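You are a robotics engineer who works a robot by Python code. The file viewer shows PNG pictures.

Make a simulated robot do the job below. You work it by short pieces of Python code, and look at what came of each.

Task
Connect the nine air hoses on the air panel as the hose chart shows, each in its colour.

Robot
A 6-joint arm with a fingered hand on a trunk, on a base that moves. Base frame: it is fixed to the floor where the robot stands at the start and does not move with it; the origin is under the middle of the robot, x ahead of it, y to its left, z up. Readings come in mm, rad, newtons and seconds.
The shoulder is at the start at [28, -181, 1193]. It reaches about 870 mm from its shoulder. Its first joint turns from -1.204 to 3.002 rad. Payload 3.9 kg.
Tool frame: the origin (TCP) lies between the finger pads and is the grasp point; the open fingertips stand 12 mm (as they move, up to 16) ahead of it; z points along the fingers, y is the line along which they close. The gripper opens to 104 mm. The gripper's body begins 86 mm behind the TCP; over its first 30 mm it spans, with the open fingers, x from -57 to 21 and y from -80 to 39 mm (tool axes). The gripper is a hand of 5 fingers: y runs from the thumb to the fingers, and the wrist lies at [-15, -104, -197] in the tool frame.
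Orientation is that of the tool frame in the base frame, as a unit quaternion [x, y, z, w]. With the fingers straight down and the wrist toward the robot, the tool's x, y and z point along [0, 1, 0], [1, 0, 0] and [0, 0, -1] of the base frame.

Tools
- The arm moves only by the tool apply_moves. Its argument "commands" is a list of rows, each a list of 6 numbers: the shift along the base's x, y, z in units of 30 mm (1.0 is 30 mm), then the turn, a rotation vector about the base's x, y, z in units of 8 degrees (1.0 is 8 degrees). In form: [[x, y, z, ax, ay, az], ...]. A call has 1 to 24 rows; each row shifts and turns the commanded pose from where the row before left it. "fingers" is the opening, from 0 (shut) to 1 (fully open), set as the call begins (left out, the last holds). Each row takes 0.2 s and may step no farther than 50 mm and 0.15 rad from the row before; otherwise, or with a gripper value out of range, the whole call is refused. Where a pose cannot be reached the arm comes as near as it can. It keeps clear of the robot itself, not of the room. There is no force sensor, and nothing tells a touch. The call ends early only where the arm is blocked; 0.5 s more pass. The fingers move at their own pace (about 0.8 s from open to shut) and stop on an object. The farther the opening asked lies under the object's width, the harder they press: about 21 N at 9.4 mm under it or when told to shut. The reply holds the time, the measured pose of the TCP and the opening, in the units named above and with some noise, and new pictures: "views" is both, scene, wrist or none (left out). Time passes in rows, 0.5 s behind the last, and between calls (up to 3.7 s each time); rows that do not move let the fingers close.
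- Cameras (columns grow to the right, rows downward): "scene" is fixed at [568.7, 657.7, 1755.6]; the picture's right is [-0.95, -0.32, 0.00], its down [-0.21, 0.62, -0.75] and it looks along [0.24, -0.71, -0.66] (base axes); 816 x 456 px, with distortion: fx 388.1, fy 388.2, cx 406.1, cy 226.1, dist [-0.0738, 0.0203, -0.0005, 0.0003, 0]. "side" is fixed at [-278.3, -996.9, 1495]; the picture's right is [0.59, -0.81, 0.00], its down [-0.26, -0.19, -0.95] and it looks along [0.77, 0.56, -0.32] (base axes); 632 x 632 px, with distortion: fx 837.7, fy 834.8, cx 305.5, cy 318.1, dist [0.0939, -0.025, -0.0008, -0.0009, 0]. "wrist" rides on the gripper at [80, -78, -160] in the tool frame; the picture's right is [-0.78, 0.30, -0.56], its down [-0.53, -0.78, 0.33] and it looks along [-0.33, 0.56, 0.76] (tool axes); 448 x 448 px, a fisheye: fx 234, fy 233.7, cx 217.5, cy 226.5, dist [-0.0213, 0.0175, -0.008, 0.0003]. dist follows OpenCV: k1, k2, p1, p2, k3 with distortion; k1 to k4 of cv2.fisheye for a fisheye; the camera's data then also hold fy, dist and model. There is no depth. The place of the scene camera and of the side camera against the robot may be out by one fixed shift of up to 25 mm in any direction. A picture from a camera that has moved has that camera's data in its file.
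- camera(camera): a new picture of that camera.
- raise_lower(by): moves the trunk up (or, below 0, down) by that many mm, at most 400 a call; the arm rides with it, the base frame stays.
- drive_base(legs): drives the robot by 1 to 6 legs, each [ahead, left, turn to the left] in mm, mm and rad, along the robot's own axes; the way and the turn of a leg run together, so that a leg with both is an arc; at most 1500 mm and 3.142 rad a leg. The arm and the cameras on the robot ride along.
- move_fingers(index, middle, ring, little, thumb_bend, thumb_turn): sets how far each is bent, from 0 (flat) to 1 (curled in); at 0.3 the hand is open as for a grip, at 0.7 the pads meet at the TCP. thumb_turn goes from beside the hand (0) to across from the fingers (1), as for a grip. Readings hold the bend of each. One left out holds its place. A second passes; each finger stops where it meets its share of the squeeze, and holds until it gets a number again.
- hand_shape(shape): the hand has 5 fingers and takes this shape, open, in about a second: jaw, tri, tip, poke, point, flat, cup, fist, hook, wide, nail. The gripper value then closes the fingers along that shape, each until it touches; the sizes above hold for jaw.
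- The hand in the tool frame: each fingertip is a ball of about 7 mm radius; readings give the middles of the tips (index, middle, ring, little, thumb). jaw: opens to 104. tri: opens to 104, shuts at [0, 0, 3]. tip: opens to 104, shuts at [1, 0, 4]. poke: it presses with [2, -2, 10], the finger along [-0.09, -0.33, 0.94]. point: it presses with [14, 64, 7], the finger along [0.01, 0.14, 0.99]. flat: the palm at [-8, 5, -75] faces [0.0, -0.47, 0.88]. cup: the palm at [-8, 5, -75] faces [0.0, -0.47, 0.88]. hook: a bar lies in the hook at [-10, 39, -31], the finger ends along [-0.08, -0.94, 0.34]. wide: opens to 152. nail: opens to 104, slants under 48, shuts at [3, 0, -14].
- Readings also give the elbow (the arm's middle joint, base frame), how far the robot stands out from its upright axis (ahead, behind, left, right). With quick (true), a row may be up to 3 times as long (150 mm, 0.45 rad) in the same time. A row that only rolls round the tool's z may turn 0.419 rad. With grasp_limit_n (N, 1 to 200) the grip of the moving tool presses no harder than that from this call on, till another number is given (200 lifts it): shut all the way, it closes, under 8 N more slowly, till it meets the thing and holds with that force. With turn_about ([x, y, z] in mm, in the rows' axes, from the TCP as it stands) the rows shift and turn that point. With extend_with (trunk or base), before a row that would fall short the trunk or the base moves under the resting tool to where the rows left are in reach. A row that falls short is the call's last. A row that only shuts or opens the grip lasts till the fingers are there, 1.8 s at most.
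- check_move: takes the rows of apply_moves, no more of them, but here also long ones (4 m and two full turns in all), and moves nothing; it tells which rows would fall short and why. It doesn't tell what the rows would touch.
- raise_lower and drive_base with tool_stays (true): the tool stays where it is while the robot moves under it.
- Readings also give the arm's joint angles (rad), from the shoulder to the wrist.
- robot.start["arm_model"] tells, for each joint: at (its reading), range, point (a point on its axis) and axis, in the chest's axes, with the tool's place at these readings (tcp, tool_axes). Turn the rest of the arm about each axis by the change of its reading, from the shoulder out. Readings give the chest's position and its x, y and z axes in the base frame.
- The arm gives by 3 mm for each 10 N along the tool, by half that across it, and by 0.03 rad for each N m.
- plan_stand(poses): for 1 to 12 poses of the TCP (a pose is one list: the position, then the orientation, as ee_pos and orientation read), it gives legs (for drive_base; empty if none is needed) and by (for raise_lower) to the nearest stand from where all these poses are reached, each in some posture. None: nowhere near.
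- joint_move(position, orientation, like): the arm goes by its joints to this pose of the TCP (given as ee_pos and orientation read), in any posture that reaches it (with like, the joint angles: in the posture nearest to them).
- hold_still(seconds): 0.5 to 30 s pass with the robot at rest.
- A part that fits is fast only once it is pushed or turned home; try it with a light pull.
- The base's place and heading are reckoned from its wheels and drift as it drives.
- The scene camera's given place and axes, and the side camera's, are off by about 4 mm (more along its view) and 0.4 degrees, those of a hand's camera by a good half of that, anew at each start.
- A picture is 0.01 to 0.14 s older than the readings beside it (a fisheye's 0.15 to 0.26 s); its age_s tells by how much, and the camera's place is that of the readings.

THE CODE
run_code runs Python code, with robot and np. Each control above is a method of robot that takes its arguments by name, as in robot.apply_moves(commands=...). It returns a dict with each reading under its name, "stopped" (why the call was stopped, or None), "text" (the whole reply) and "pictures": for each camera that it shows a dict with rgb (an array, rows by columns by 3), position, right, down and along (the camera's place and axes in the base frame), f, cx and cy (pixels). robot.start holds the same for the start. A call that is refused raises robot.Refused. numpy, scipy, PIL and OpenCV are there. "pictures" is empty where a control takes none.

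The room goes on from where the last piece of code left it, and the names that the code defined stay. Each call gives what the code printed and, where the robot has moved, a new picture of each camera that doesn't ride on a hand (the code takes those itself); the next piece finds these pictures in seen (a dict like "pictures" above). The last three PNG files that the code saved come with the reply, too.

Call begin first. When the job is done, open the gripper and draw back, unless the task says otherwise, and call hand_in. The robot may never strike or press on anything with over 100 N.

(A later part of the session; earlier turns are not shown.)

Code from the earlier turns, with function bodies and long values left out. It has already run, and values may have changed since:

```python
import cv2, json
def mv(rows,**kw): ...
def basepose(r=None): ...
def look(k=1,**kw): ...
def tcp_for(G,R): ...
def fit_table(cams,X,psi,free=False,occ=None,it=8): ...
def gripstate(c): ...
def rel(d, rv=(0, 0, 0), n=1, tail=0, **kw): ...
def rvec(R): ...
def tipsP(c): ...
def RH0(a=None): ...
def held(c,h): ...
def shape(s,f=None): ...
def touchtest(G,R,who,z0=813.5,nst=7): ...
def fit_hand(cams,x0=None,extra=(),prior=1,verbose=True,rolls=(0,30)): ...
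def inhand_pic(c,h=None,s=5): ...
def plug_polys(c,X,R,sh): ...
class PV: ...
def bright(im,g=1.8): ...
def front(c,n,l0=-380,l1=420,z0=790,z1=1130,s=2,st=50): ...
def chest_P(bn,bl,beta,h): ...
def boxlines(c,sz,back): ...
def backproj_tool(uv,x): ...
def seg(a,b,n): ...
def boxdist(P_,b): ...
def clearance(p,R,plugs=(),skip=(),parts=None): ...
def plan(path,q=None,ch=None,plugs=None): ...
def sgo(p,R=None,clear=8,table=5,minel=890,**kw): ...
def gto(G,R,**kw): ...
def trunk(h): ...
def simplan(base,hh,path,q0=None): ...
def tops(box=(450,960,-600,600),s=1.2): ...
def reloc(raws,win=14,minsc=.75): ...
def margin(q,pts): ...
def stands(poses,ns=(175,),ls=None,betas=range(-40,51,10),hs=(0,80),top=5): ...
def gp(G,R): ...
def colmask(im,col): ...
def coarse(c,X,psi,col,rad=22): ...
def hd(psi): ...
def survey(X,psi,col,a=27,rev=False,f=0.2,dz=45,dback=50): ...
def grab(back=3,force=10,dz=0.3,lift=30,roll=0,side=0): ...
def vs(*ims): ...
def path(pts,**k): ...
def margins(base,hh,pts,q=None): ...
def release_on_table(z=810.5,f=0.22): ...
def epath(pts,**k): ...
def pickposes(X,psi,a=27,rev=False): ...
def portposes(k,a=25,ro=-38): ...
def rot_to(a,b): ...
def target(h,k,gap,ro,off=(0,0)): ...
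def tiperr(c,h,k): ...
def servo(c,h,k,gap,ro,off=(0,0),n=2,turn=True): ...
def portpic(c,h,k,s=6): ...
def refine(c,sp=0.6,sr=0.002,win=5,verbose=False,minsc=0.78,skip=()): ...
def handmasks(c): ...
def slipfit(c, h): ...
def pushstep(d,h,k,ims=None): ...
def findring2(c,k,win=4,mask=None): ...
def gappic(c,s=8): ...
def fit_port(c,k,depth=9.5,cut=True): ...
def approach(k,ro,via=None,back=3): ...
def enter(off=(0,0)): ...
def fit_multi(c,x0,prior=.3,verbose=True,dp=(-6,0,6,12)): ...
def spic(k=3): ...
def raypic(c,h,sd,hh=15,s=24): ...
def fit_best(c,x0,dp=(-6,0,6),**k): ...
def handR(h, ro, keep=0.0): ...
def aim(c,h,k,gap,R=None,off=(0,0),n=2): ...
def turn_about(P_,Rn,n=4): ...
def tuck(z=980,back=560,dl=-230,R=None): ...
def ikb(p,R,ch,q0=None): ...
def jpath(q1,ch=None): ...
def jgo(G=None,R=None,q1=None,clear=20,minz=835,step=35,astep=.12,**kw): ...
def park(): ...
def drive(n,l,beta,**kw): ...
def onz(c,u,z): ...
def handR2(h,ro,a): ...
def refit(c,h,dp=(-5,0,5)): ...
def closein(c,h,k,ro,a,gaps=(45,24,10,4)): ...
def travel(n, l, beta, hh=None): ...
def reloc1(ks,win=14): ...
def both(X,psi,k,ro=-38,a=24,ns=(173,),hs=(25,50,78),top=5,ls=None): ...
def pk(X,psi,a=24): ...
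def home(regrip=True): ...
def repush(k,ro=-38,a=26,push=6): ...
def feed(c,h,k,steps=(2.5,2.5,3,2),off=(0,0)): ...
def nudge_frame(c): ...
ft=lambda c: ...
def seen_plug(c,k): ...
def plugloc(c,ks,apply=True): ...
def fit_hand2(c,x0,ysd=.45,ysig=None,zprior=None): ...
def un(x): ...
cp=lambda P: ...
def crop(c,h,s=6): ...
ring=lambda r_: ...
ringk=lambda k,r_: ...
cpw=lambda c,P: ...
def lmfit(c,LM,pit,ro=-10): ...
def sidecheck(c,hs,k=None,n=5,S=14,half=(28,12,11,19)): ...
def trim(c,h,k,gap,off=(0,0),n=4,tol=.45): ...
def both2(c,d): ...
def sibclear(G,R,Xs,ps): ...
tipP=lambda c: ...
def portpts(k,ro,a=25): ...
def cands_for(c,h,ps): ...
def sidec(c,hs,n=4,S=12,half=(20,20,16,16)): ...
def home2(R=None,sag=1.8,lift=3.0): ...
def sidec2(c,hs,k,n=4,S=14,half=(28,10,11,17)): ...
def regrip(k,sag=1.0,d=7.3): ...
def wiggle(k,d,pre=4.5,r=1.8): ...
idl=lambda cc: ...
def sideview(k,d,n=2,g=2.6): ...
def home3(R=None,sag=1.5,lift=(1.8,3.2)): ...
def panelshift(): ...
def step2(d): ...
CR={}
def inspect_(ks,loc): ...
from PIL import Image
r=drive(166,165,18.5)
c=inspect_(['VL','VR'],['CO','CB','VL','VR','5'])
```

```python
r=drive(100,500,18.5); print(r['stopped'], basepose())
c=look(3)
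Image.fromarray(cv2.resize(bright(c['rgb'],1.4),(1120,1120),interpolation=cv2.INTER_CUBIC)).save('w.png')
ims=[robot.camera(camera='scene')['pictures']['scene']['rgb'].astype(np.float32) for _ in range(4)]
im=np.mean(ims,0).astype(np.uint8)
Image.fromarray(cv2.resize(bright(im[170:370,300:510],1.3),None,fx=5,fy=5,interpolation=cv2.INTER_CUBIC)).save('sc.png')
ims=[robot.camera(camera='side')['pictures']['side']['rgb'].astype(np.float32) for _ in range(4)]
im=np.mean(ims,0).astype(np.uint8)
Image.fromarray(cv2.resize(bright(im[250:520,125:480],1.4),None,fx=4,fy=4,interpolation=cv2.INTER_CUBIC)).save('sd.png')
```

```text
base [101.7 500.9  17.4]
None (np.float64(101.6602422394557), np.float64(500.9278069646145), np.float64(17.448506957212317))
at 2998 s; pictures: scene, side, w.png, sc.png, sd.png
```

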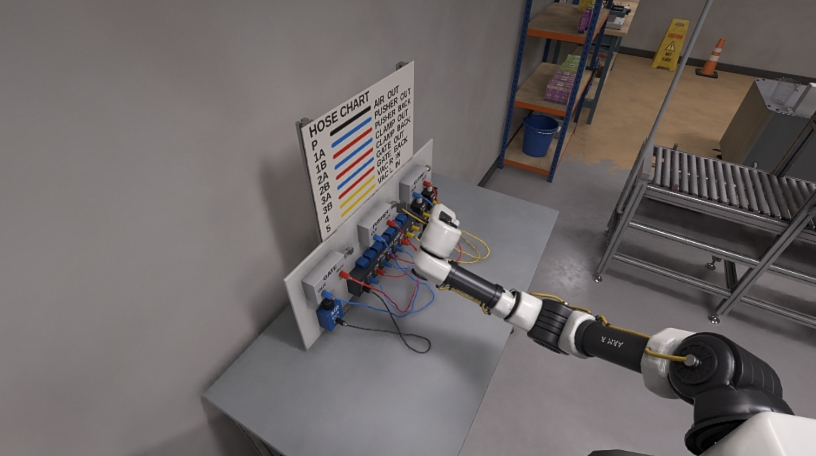

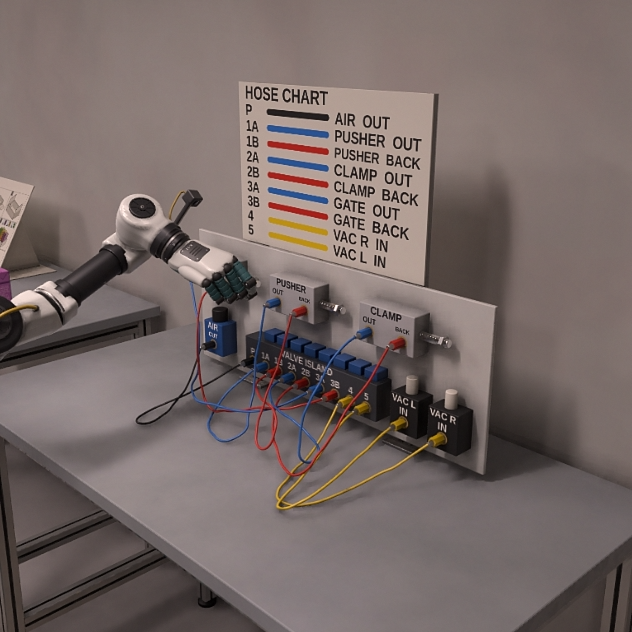

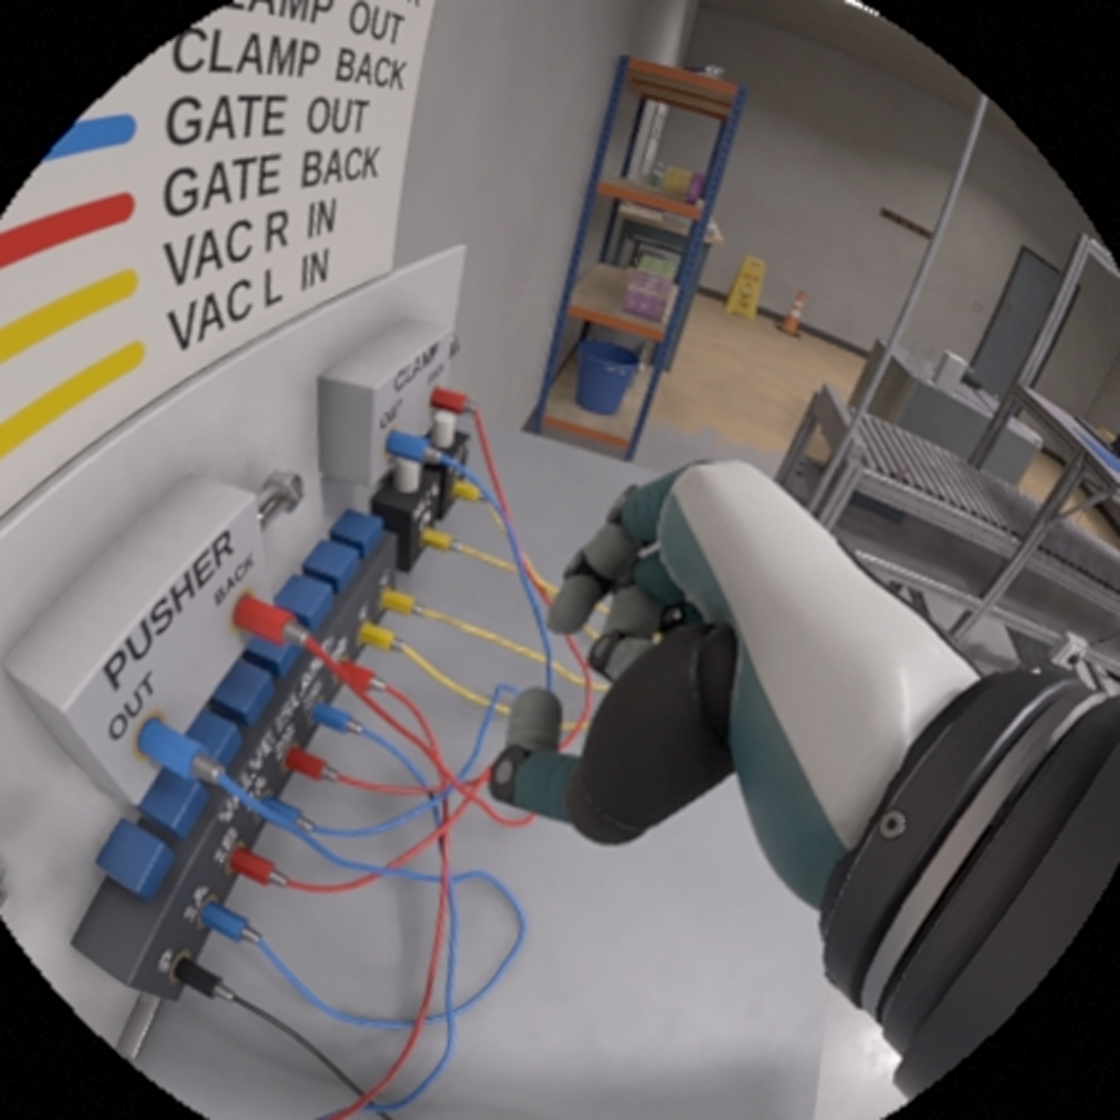

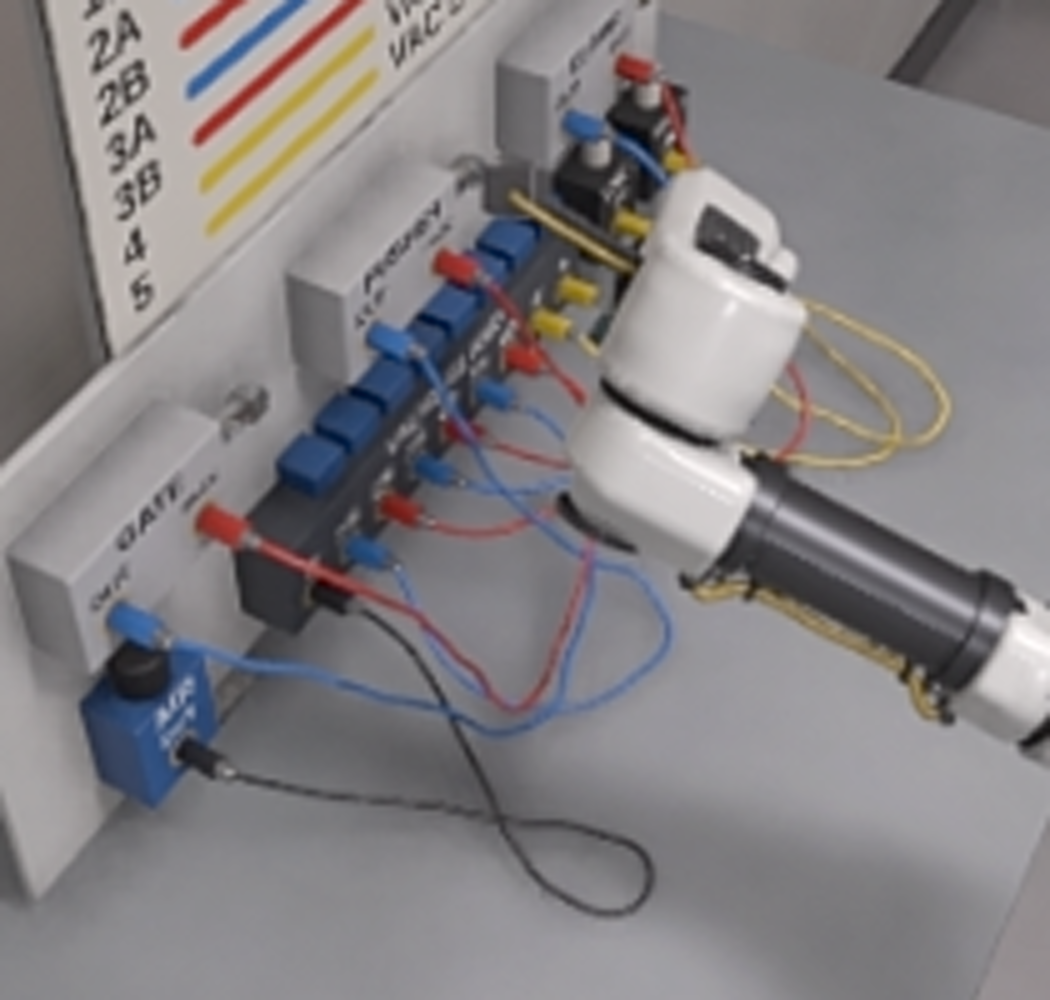

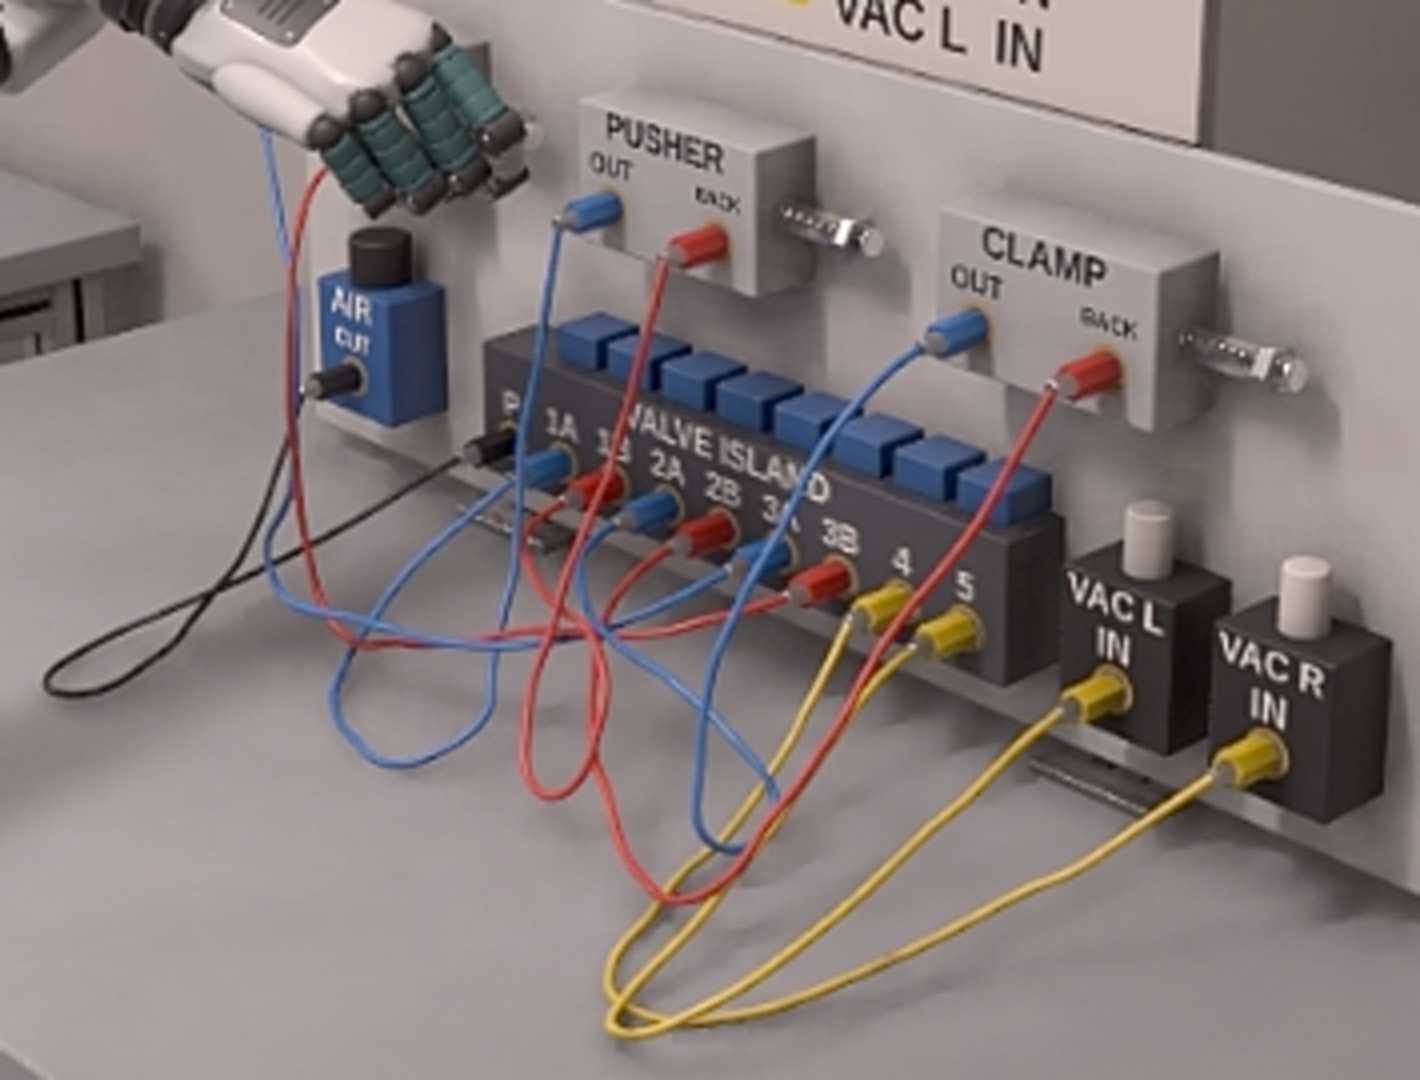

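```python
r=drive(-120,500,18); print(r['stopped'], basepose())
r=mv([[0]*6]*4,fingers=1.0); print(r['text'])
r=robot.hold_still(seconds=5)
ims=[robot.camera(camera='scene')['pictures']['scene']['rgb'].astype(np.float32) for _ in range(4)]
im=np.mean(ims,0).astype(np.uint8)
Image.fromarray(cv2.resize(bright(im[170:370,300:510],1.3),None,fx=5,fy=5,interpolation=cv2.INTER_CUBIC)).save('sc.png')
ims=[robot.camera(camera='side')['pictures']['side']['rgb'].astype(np.float32) for _ in range(4)]
im=np.mean(ims,0).astype(np.uint8)
Image.fromarray(cv2.resize(bright(im[240:520,125:480],1.4),None,fx=4,fy=4,interpolation=cv2.INTER_CUBIC)).save('sd.png')
```

```text
base [-111.6  498.9   17.4]
None (np.float64(-111.56615238686692), np.float64(498.9166792561572), np.float64(17.391211177699237))
time_s: 3006.2
ee_pos: [597.6, -19.0, 1054.1]
orientation: [0.962, -0.02, 0.235, 0.14]
width: 92.4
shape: nail
bend: [0.31, 0.93, 0.95, 0.96, 0.34, 0.97]
fingertips: [[0.7, 57.7, 2.2], [-8.9, -3.8, -47.2], [-25.3, -6.7, -54.0], [-36.4, -8.3, -62.4], [0.4, -60.0, 2.5]]
joint angles: [0.524, 0.672, 0.0, 1.388, -0.353, -1.546, 1.7]
elbow: [225.1, 169.1, 1060.0]
joints allow a turn about the tool's z of: [1.745, -1.047]
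trunk travel left (down, up): [-376.0, 81.0]
robot x, y, heading: [-16.9, 507.8, 0.211]
stands out: [520.0, 313.0, 293.0, 713.0]
chest position: [-40.2, 500.0, 1273.3]
chest axes: [[0.9771, 0.2117, -0.0196], [-0.2116, 0.9773, 0.0038], [0.02, 0.0005, 0.9998]]
at 3013 s; pictures: scene, side, sc.png, sd.png
```

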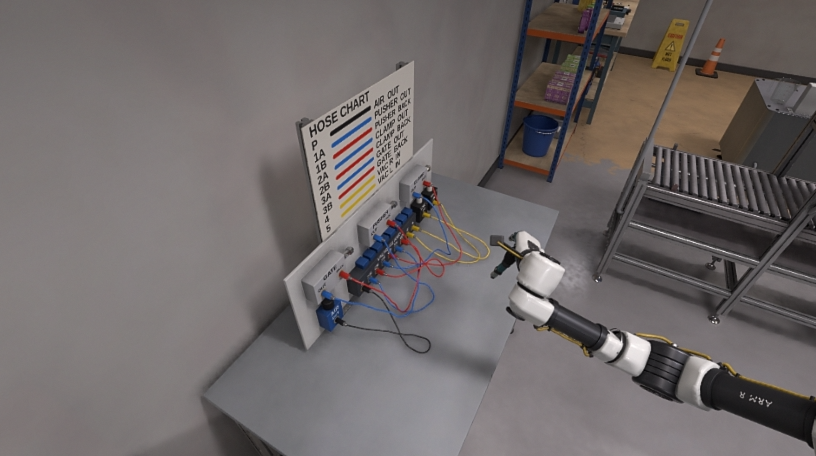

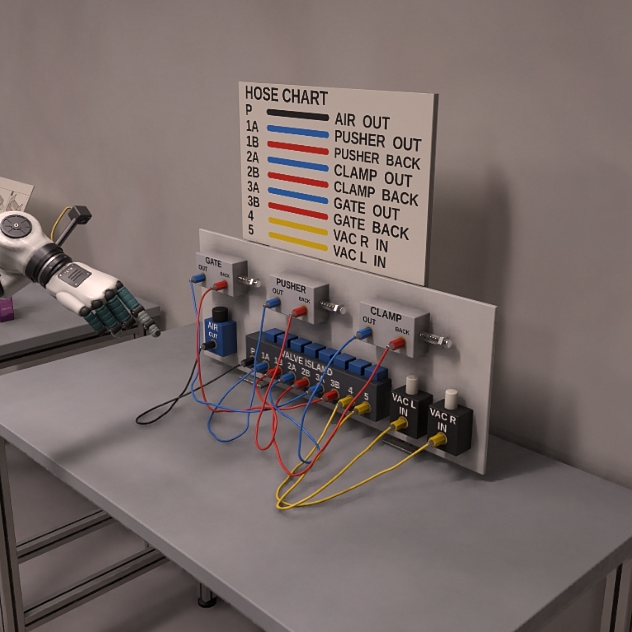

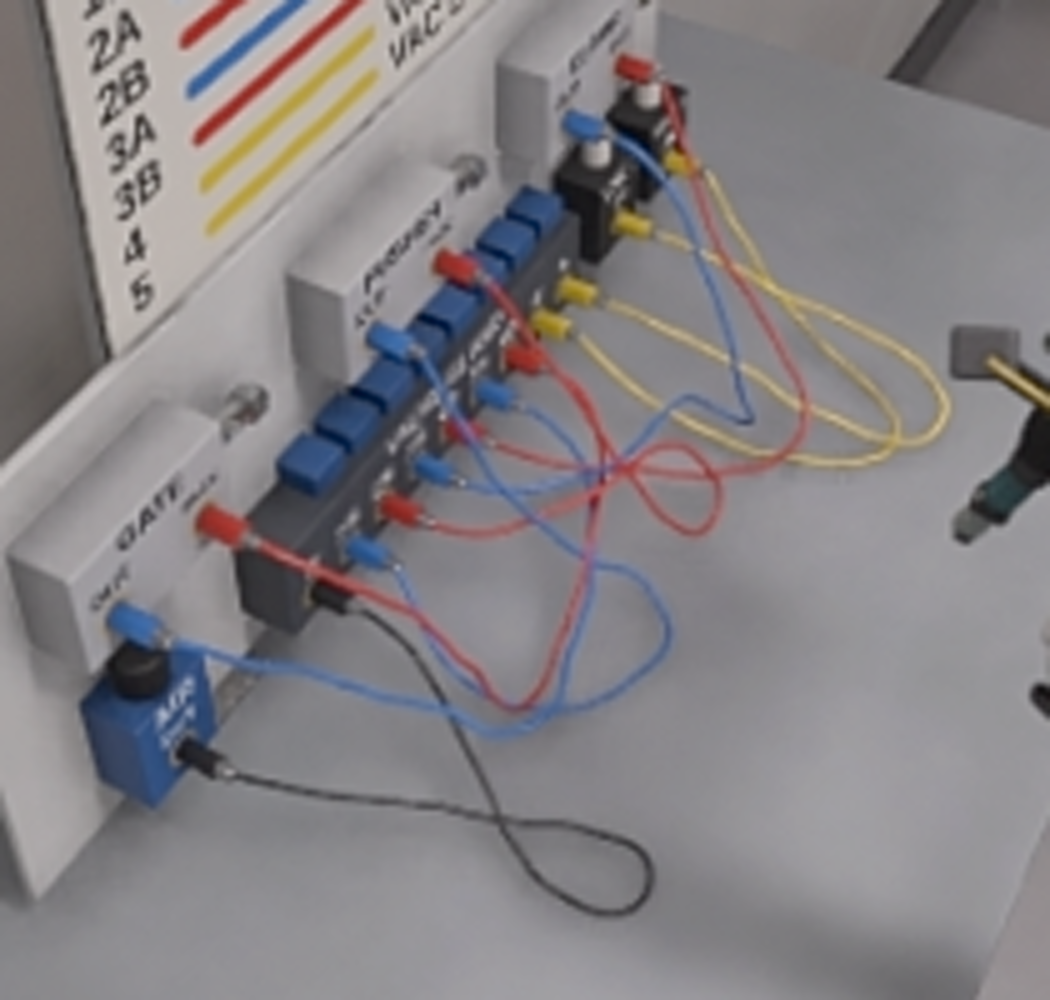

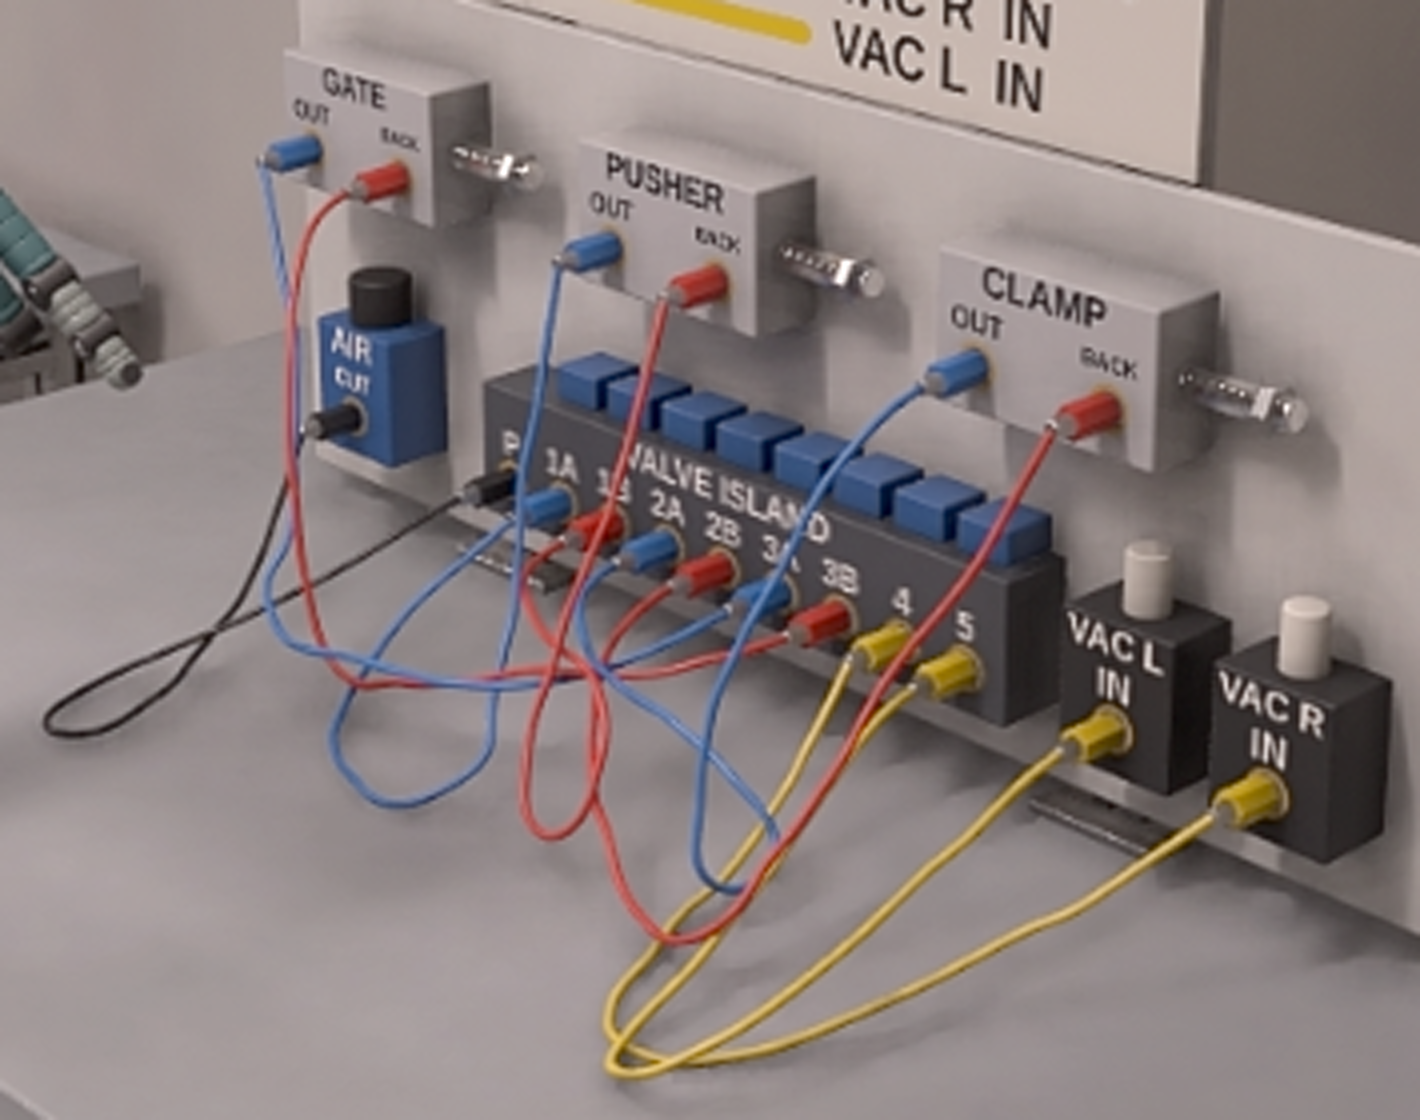

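Request:
hand_in()

```text
Handed in.
```

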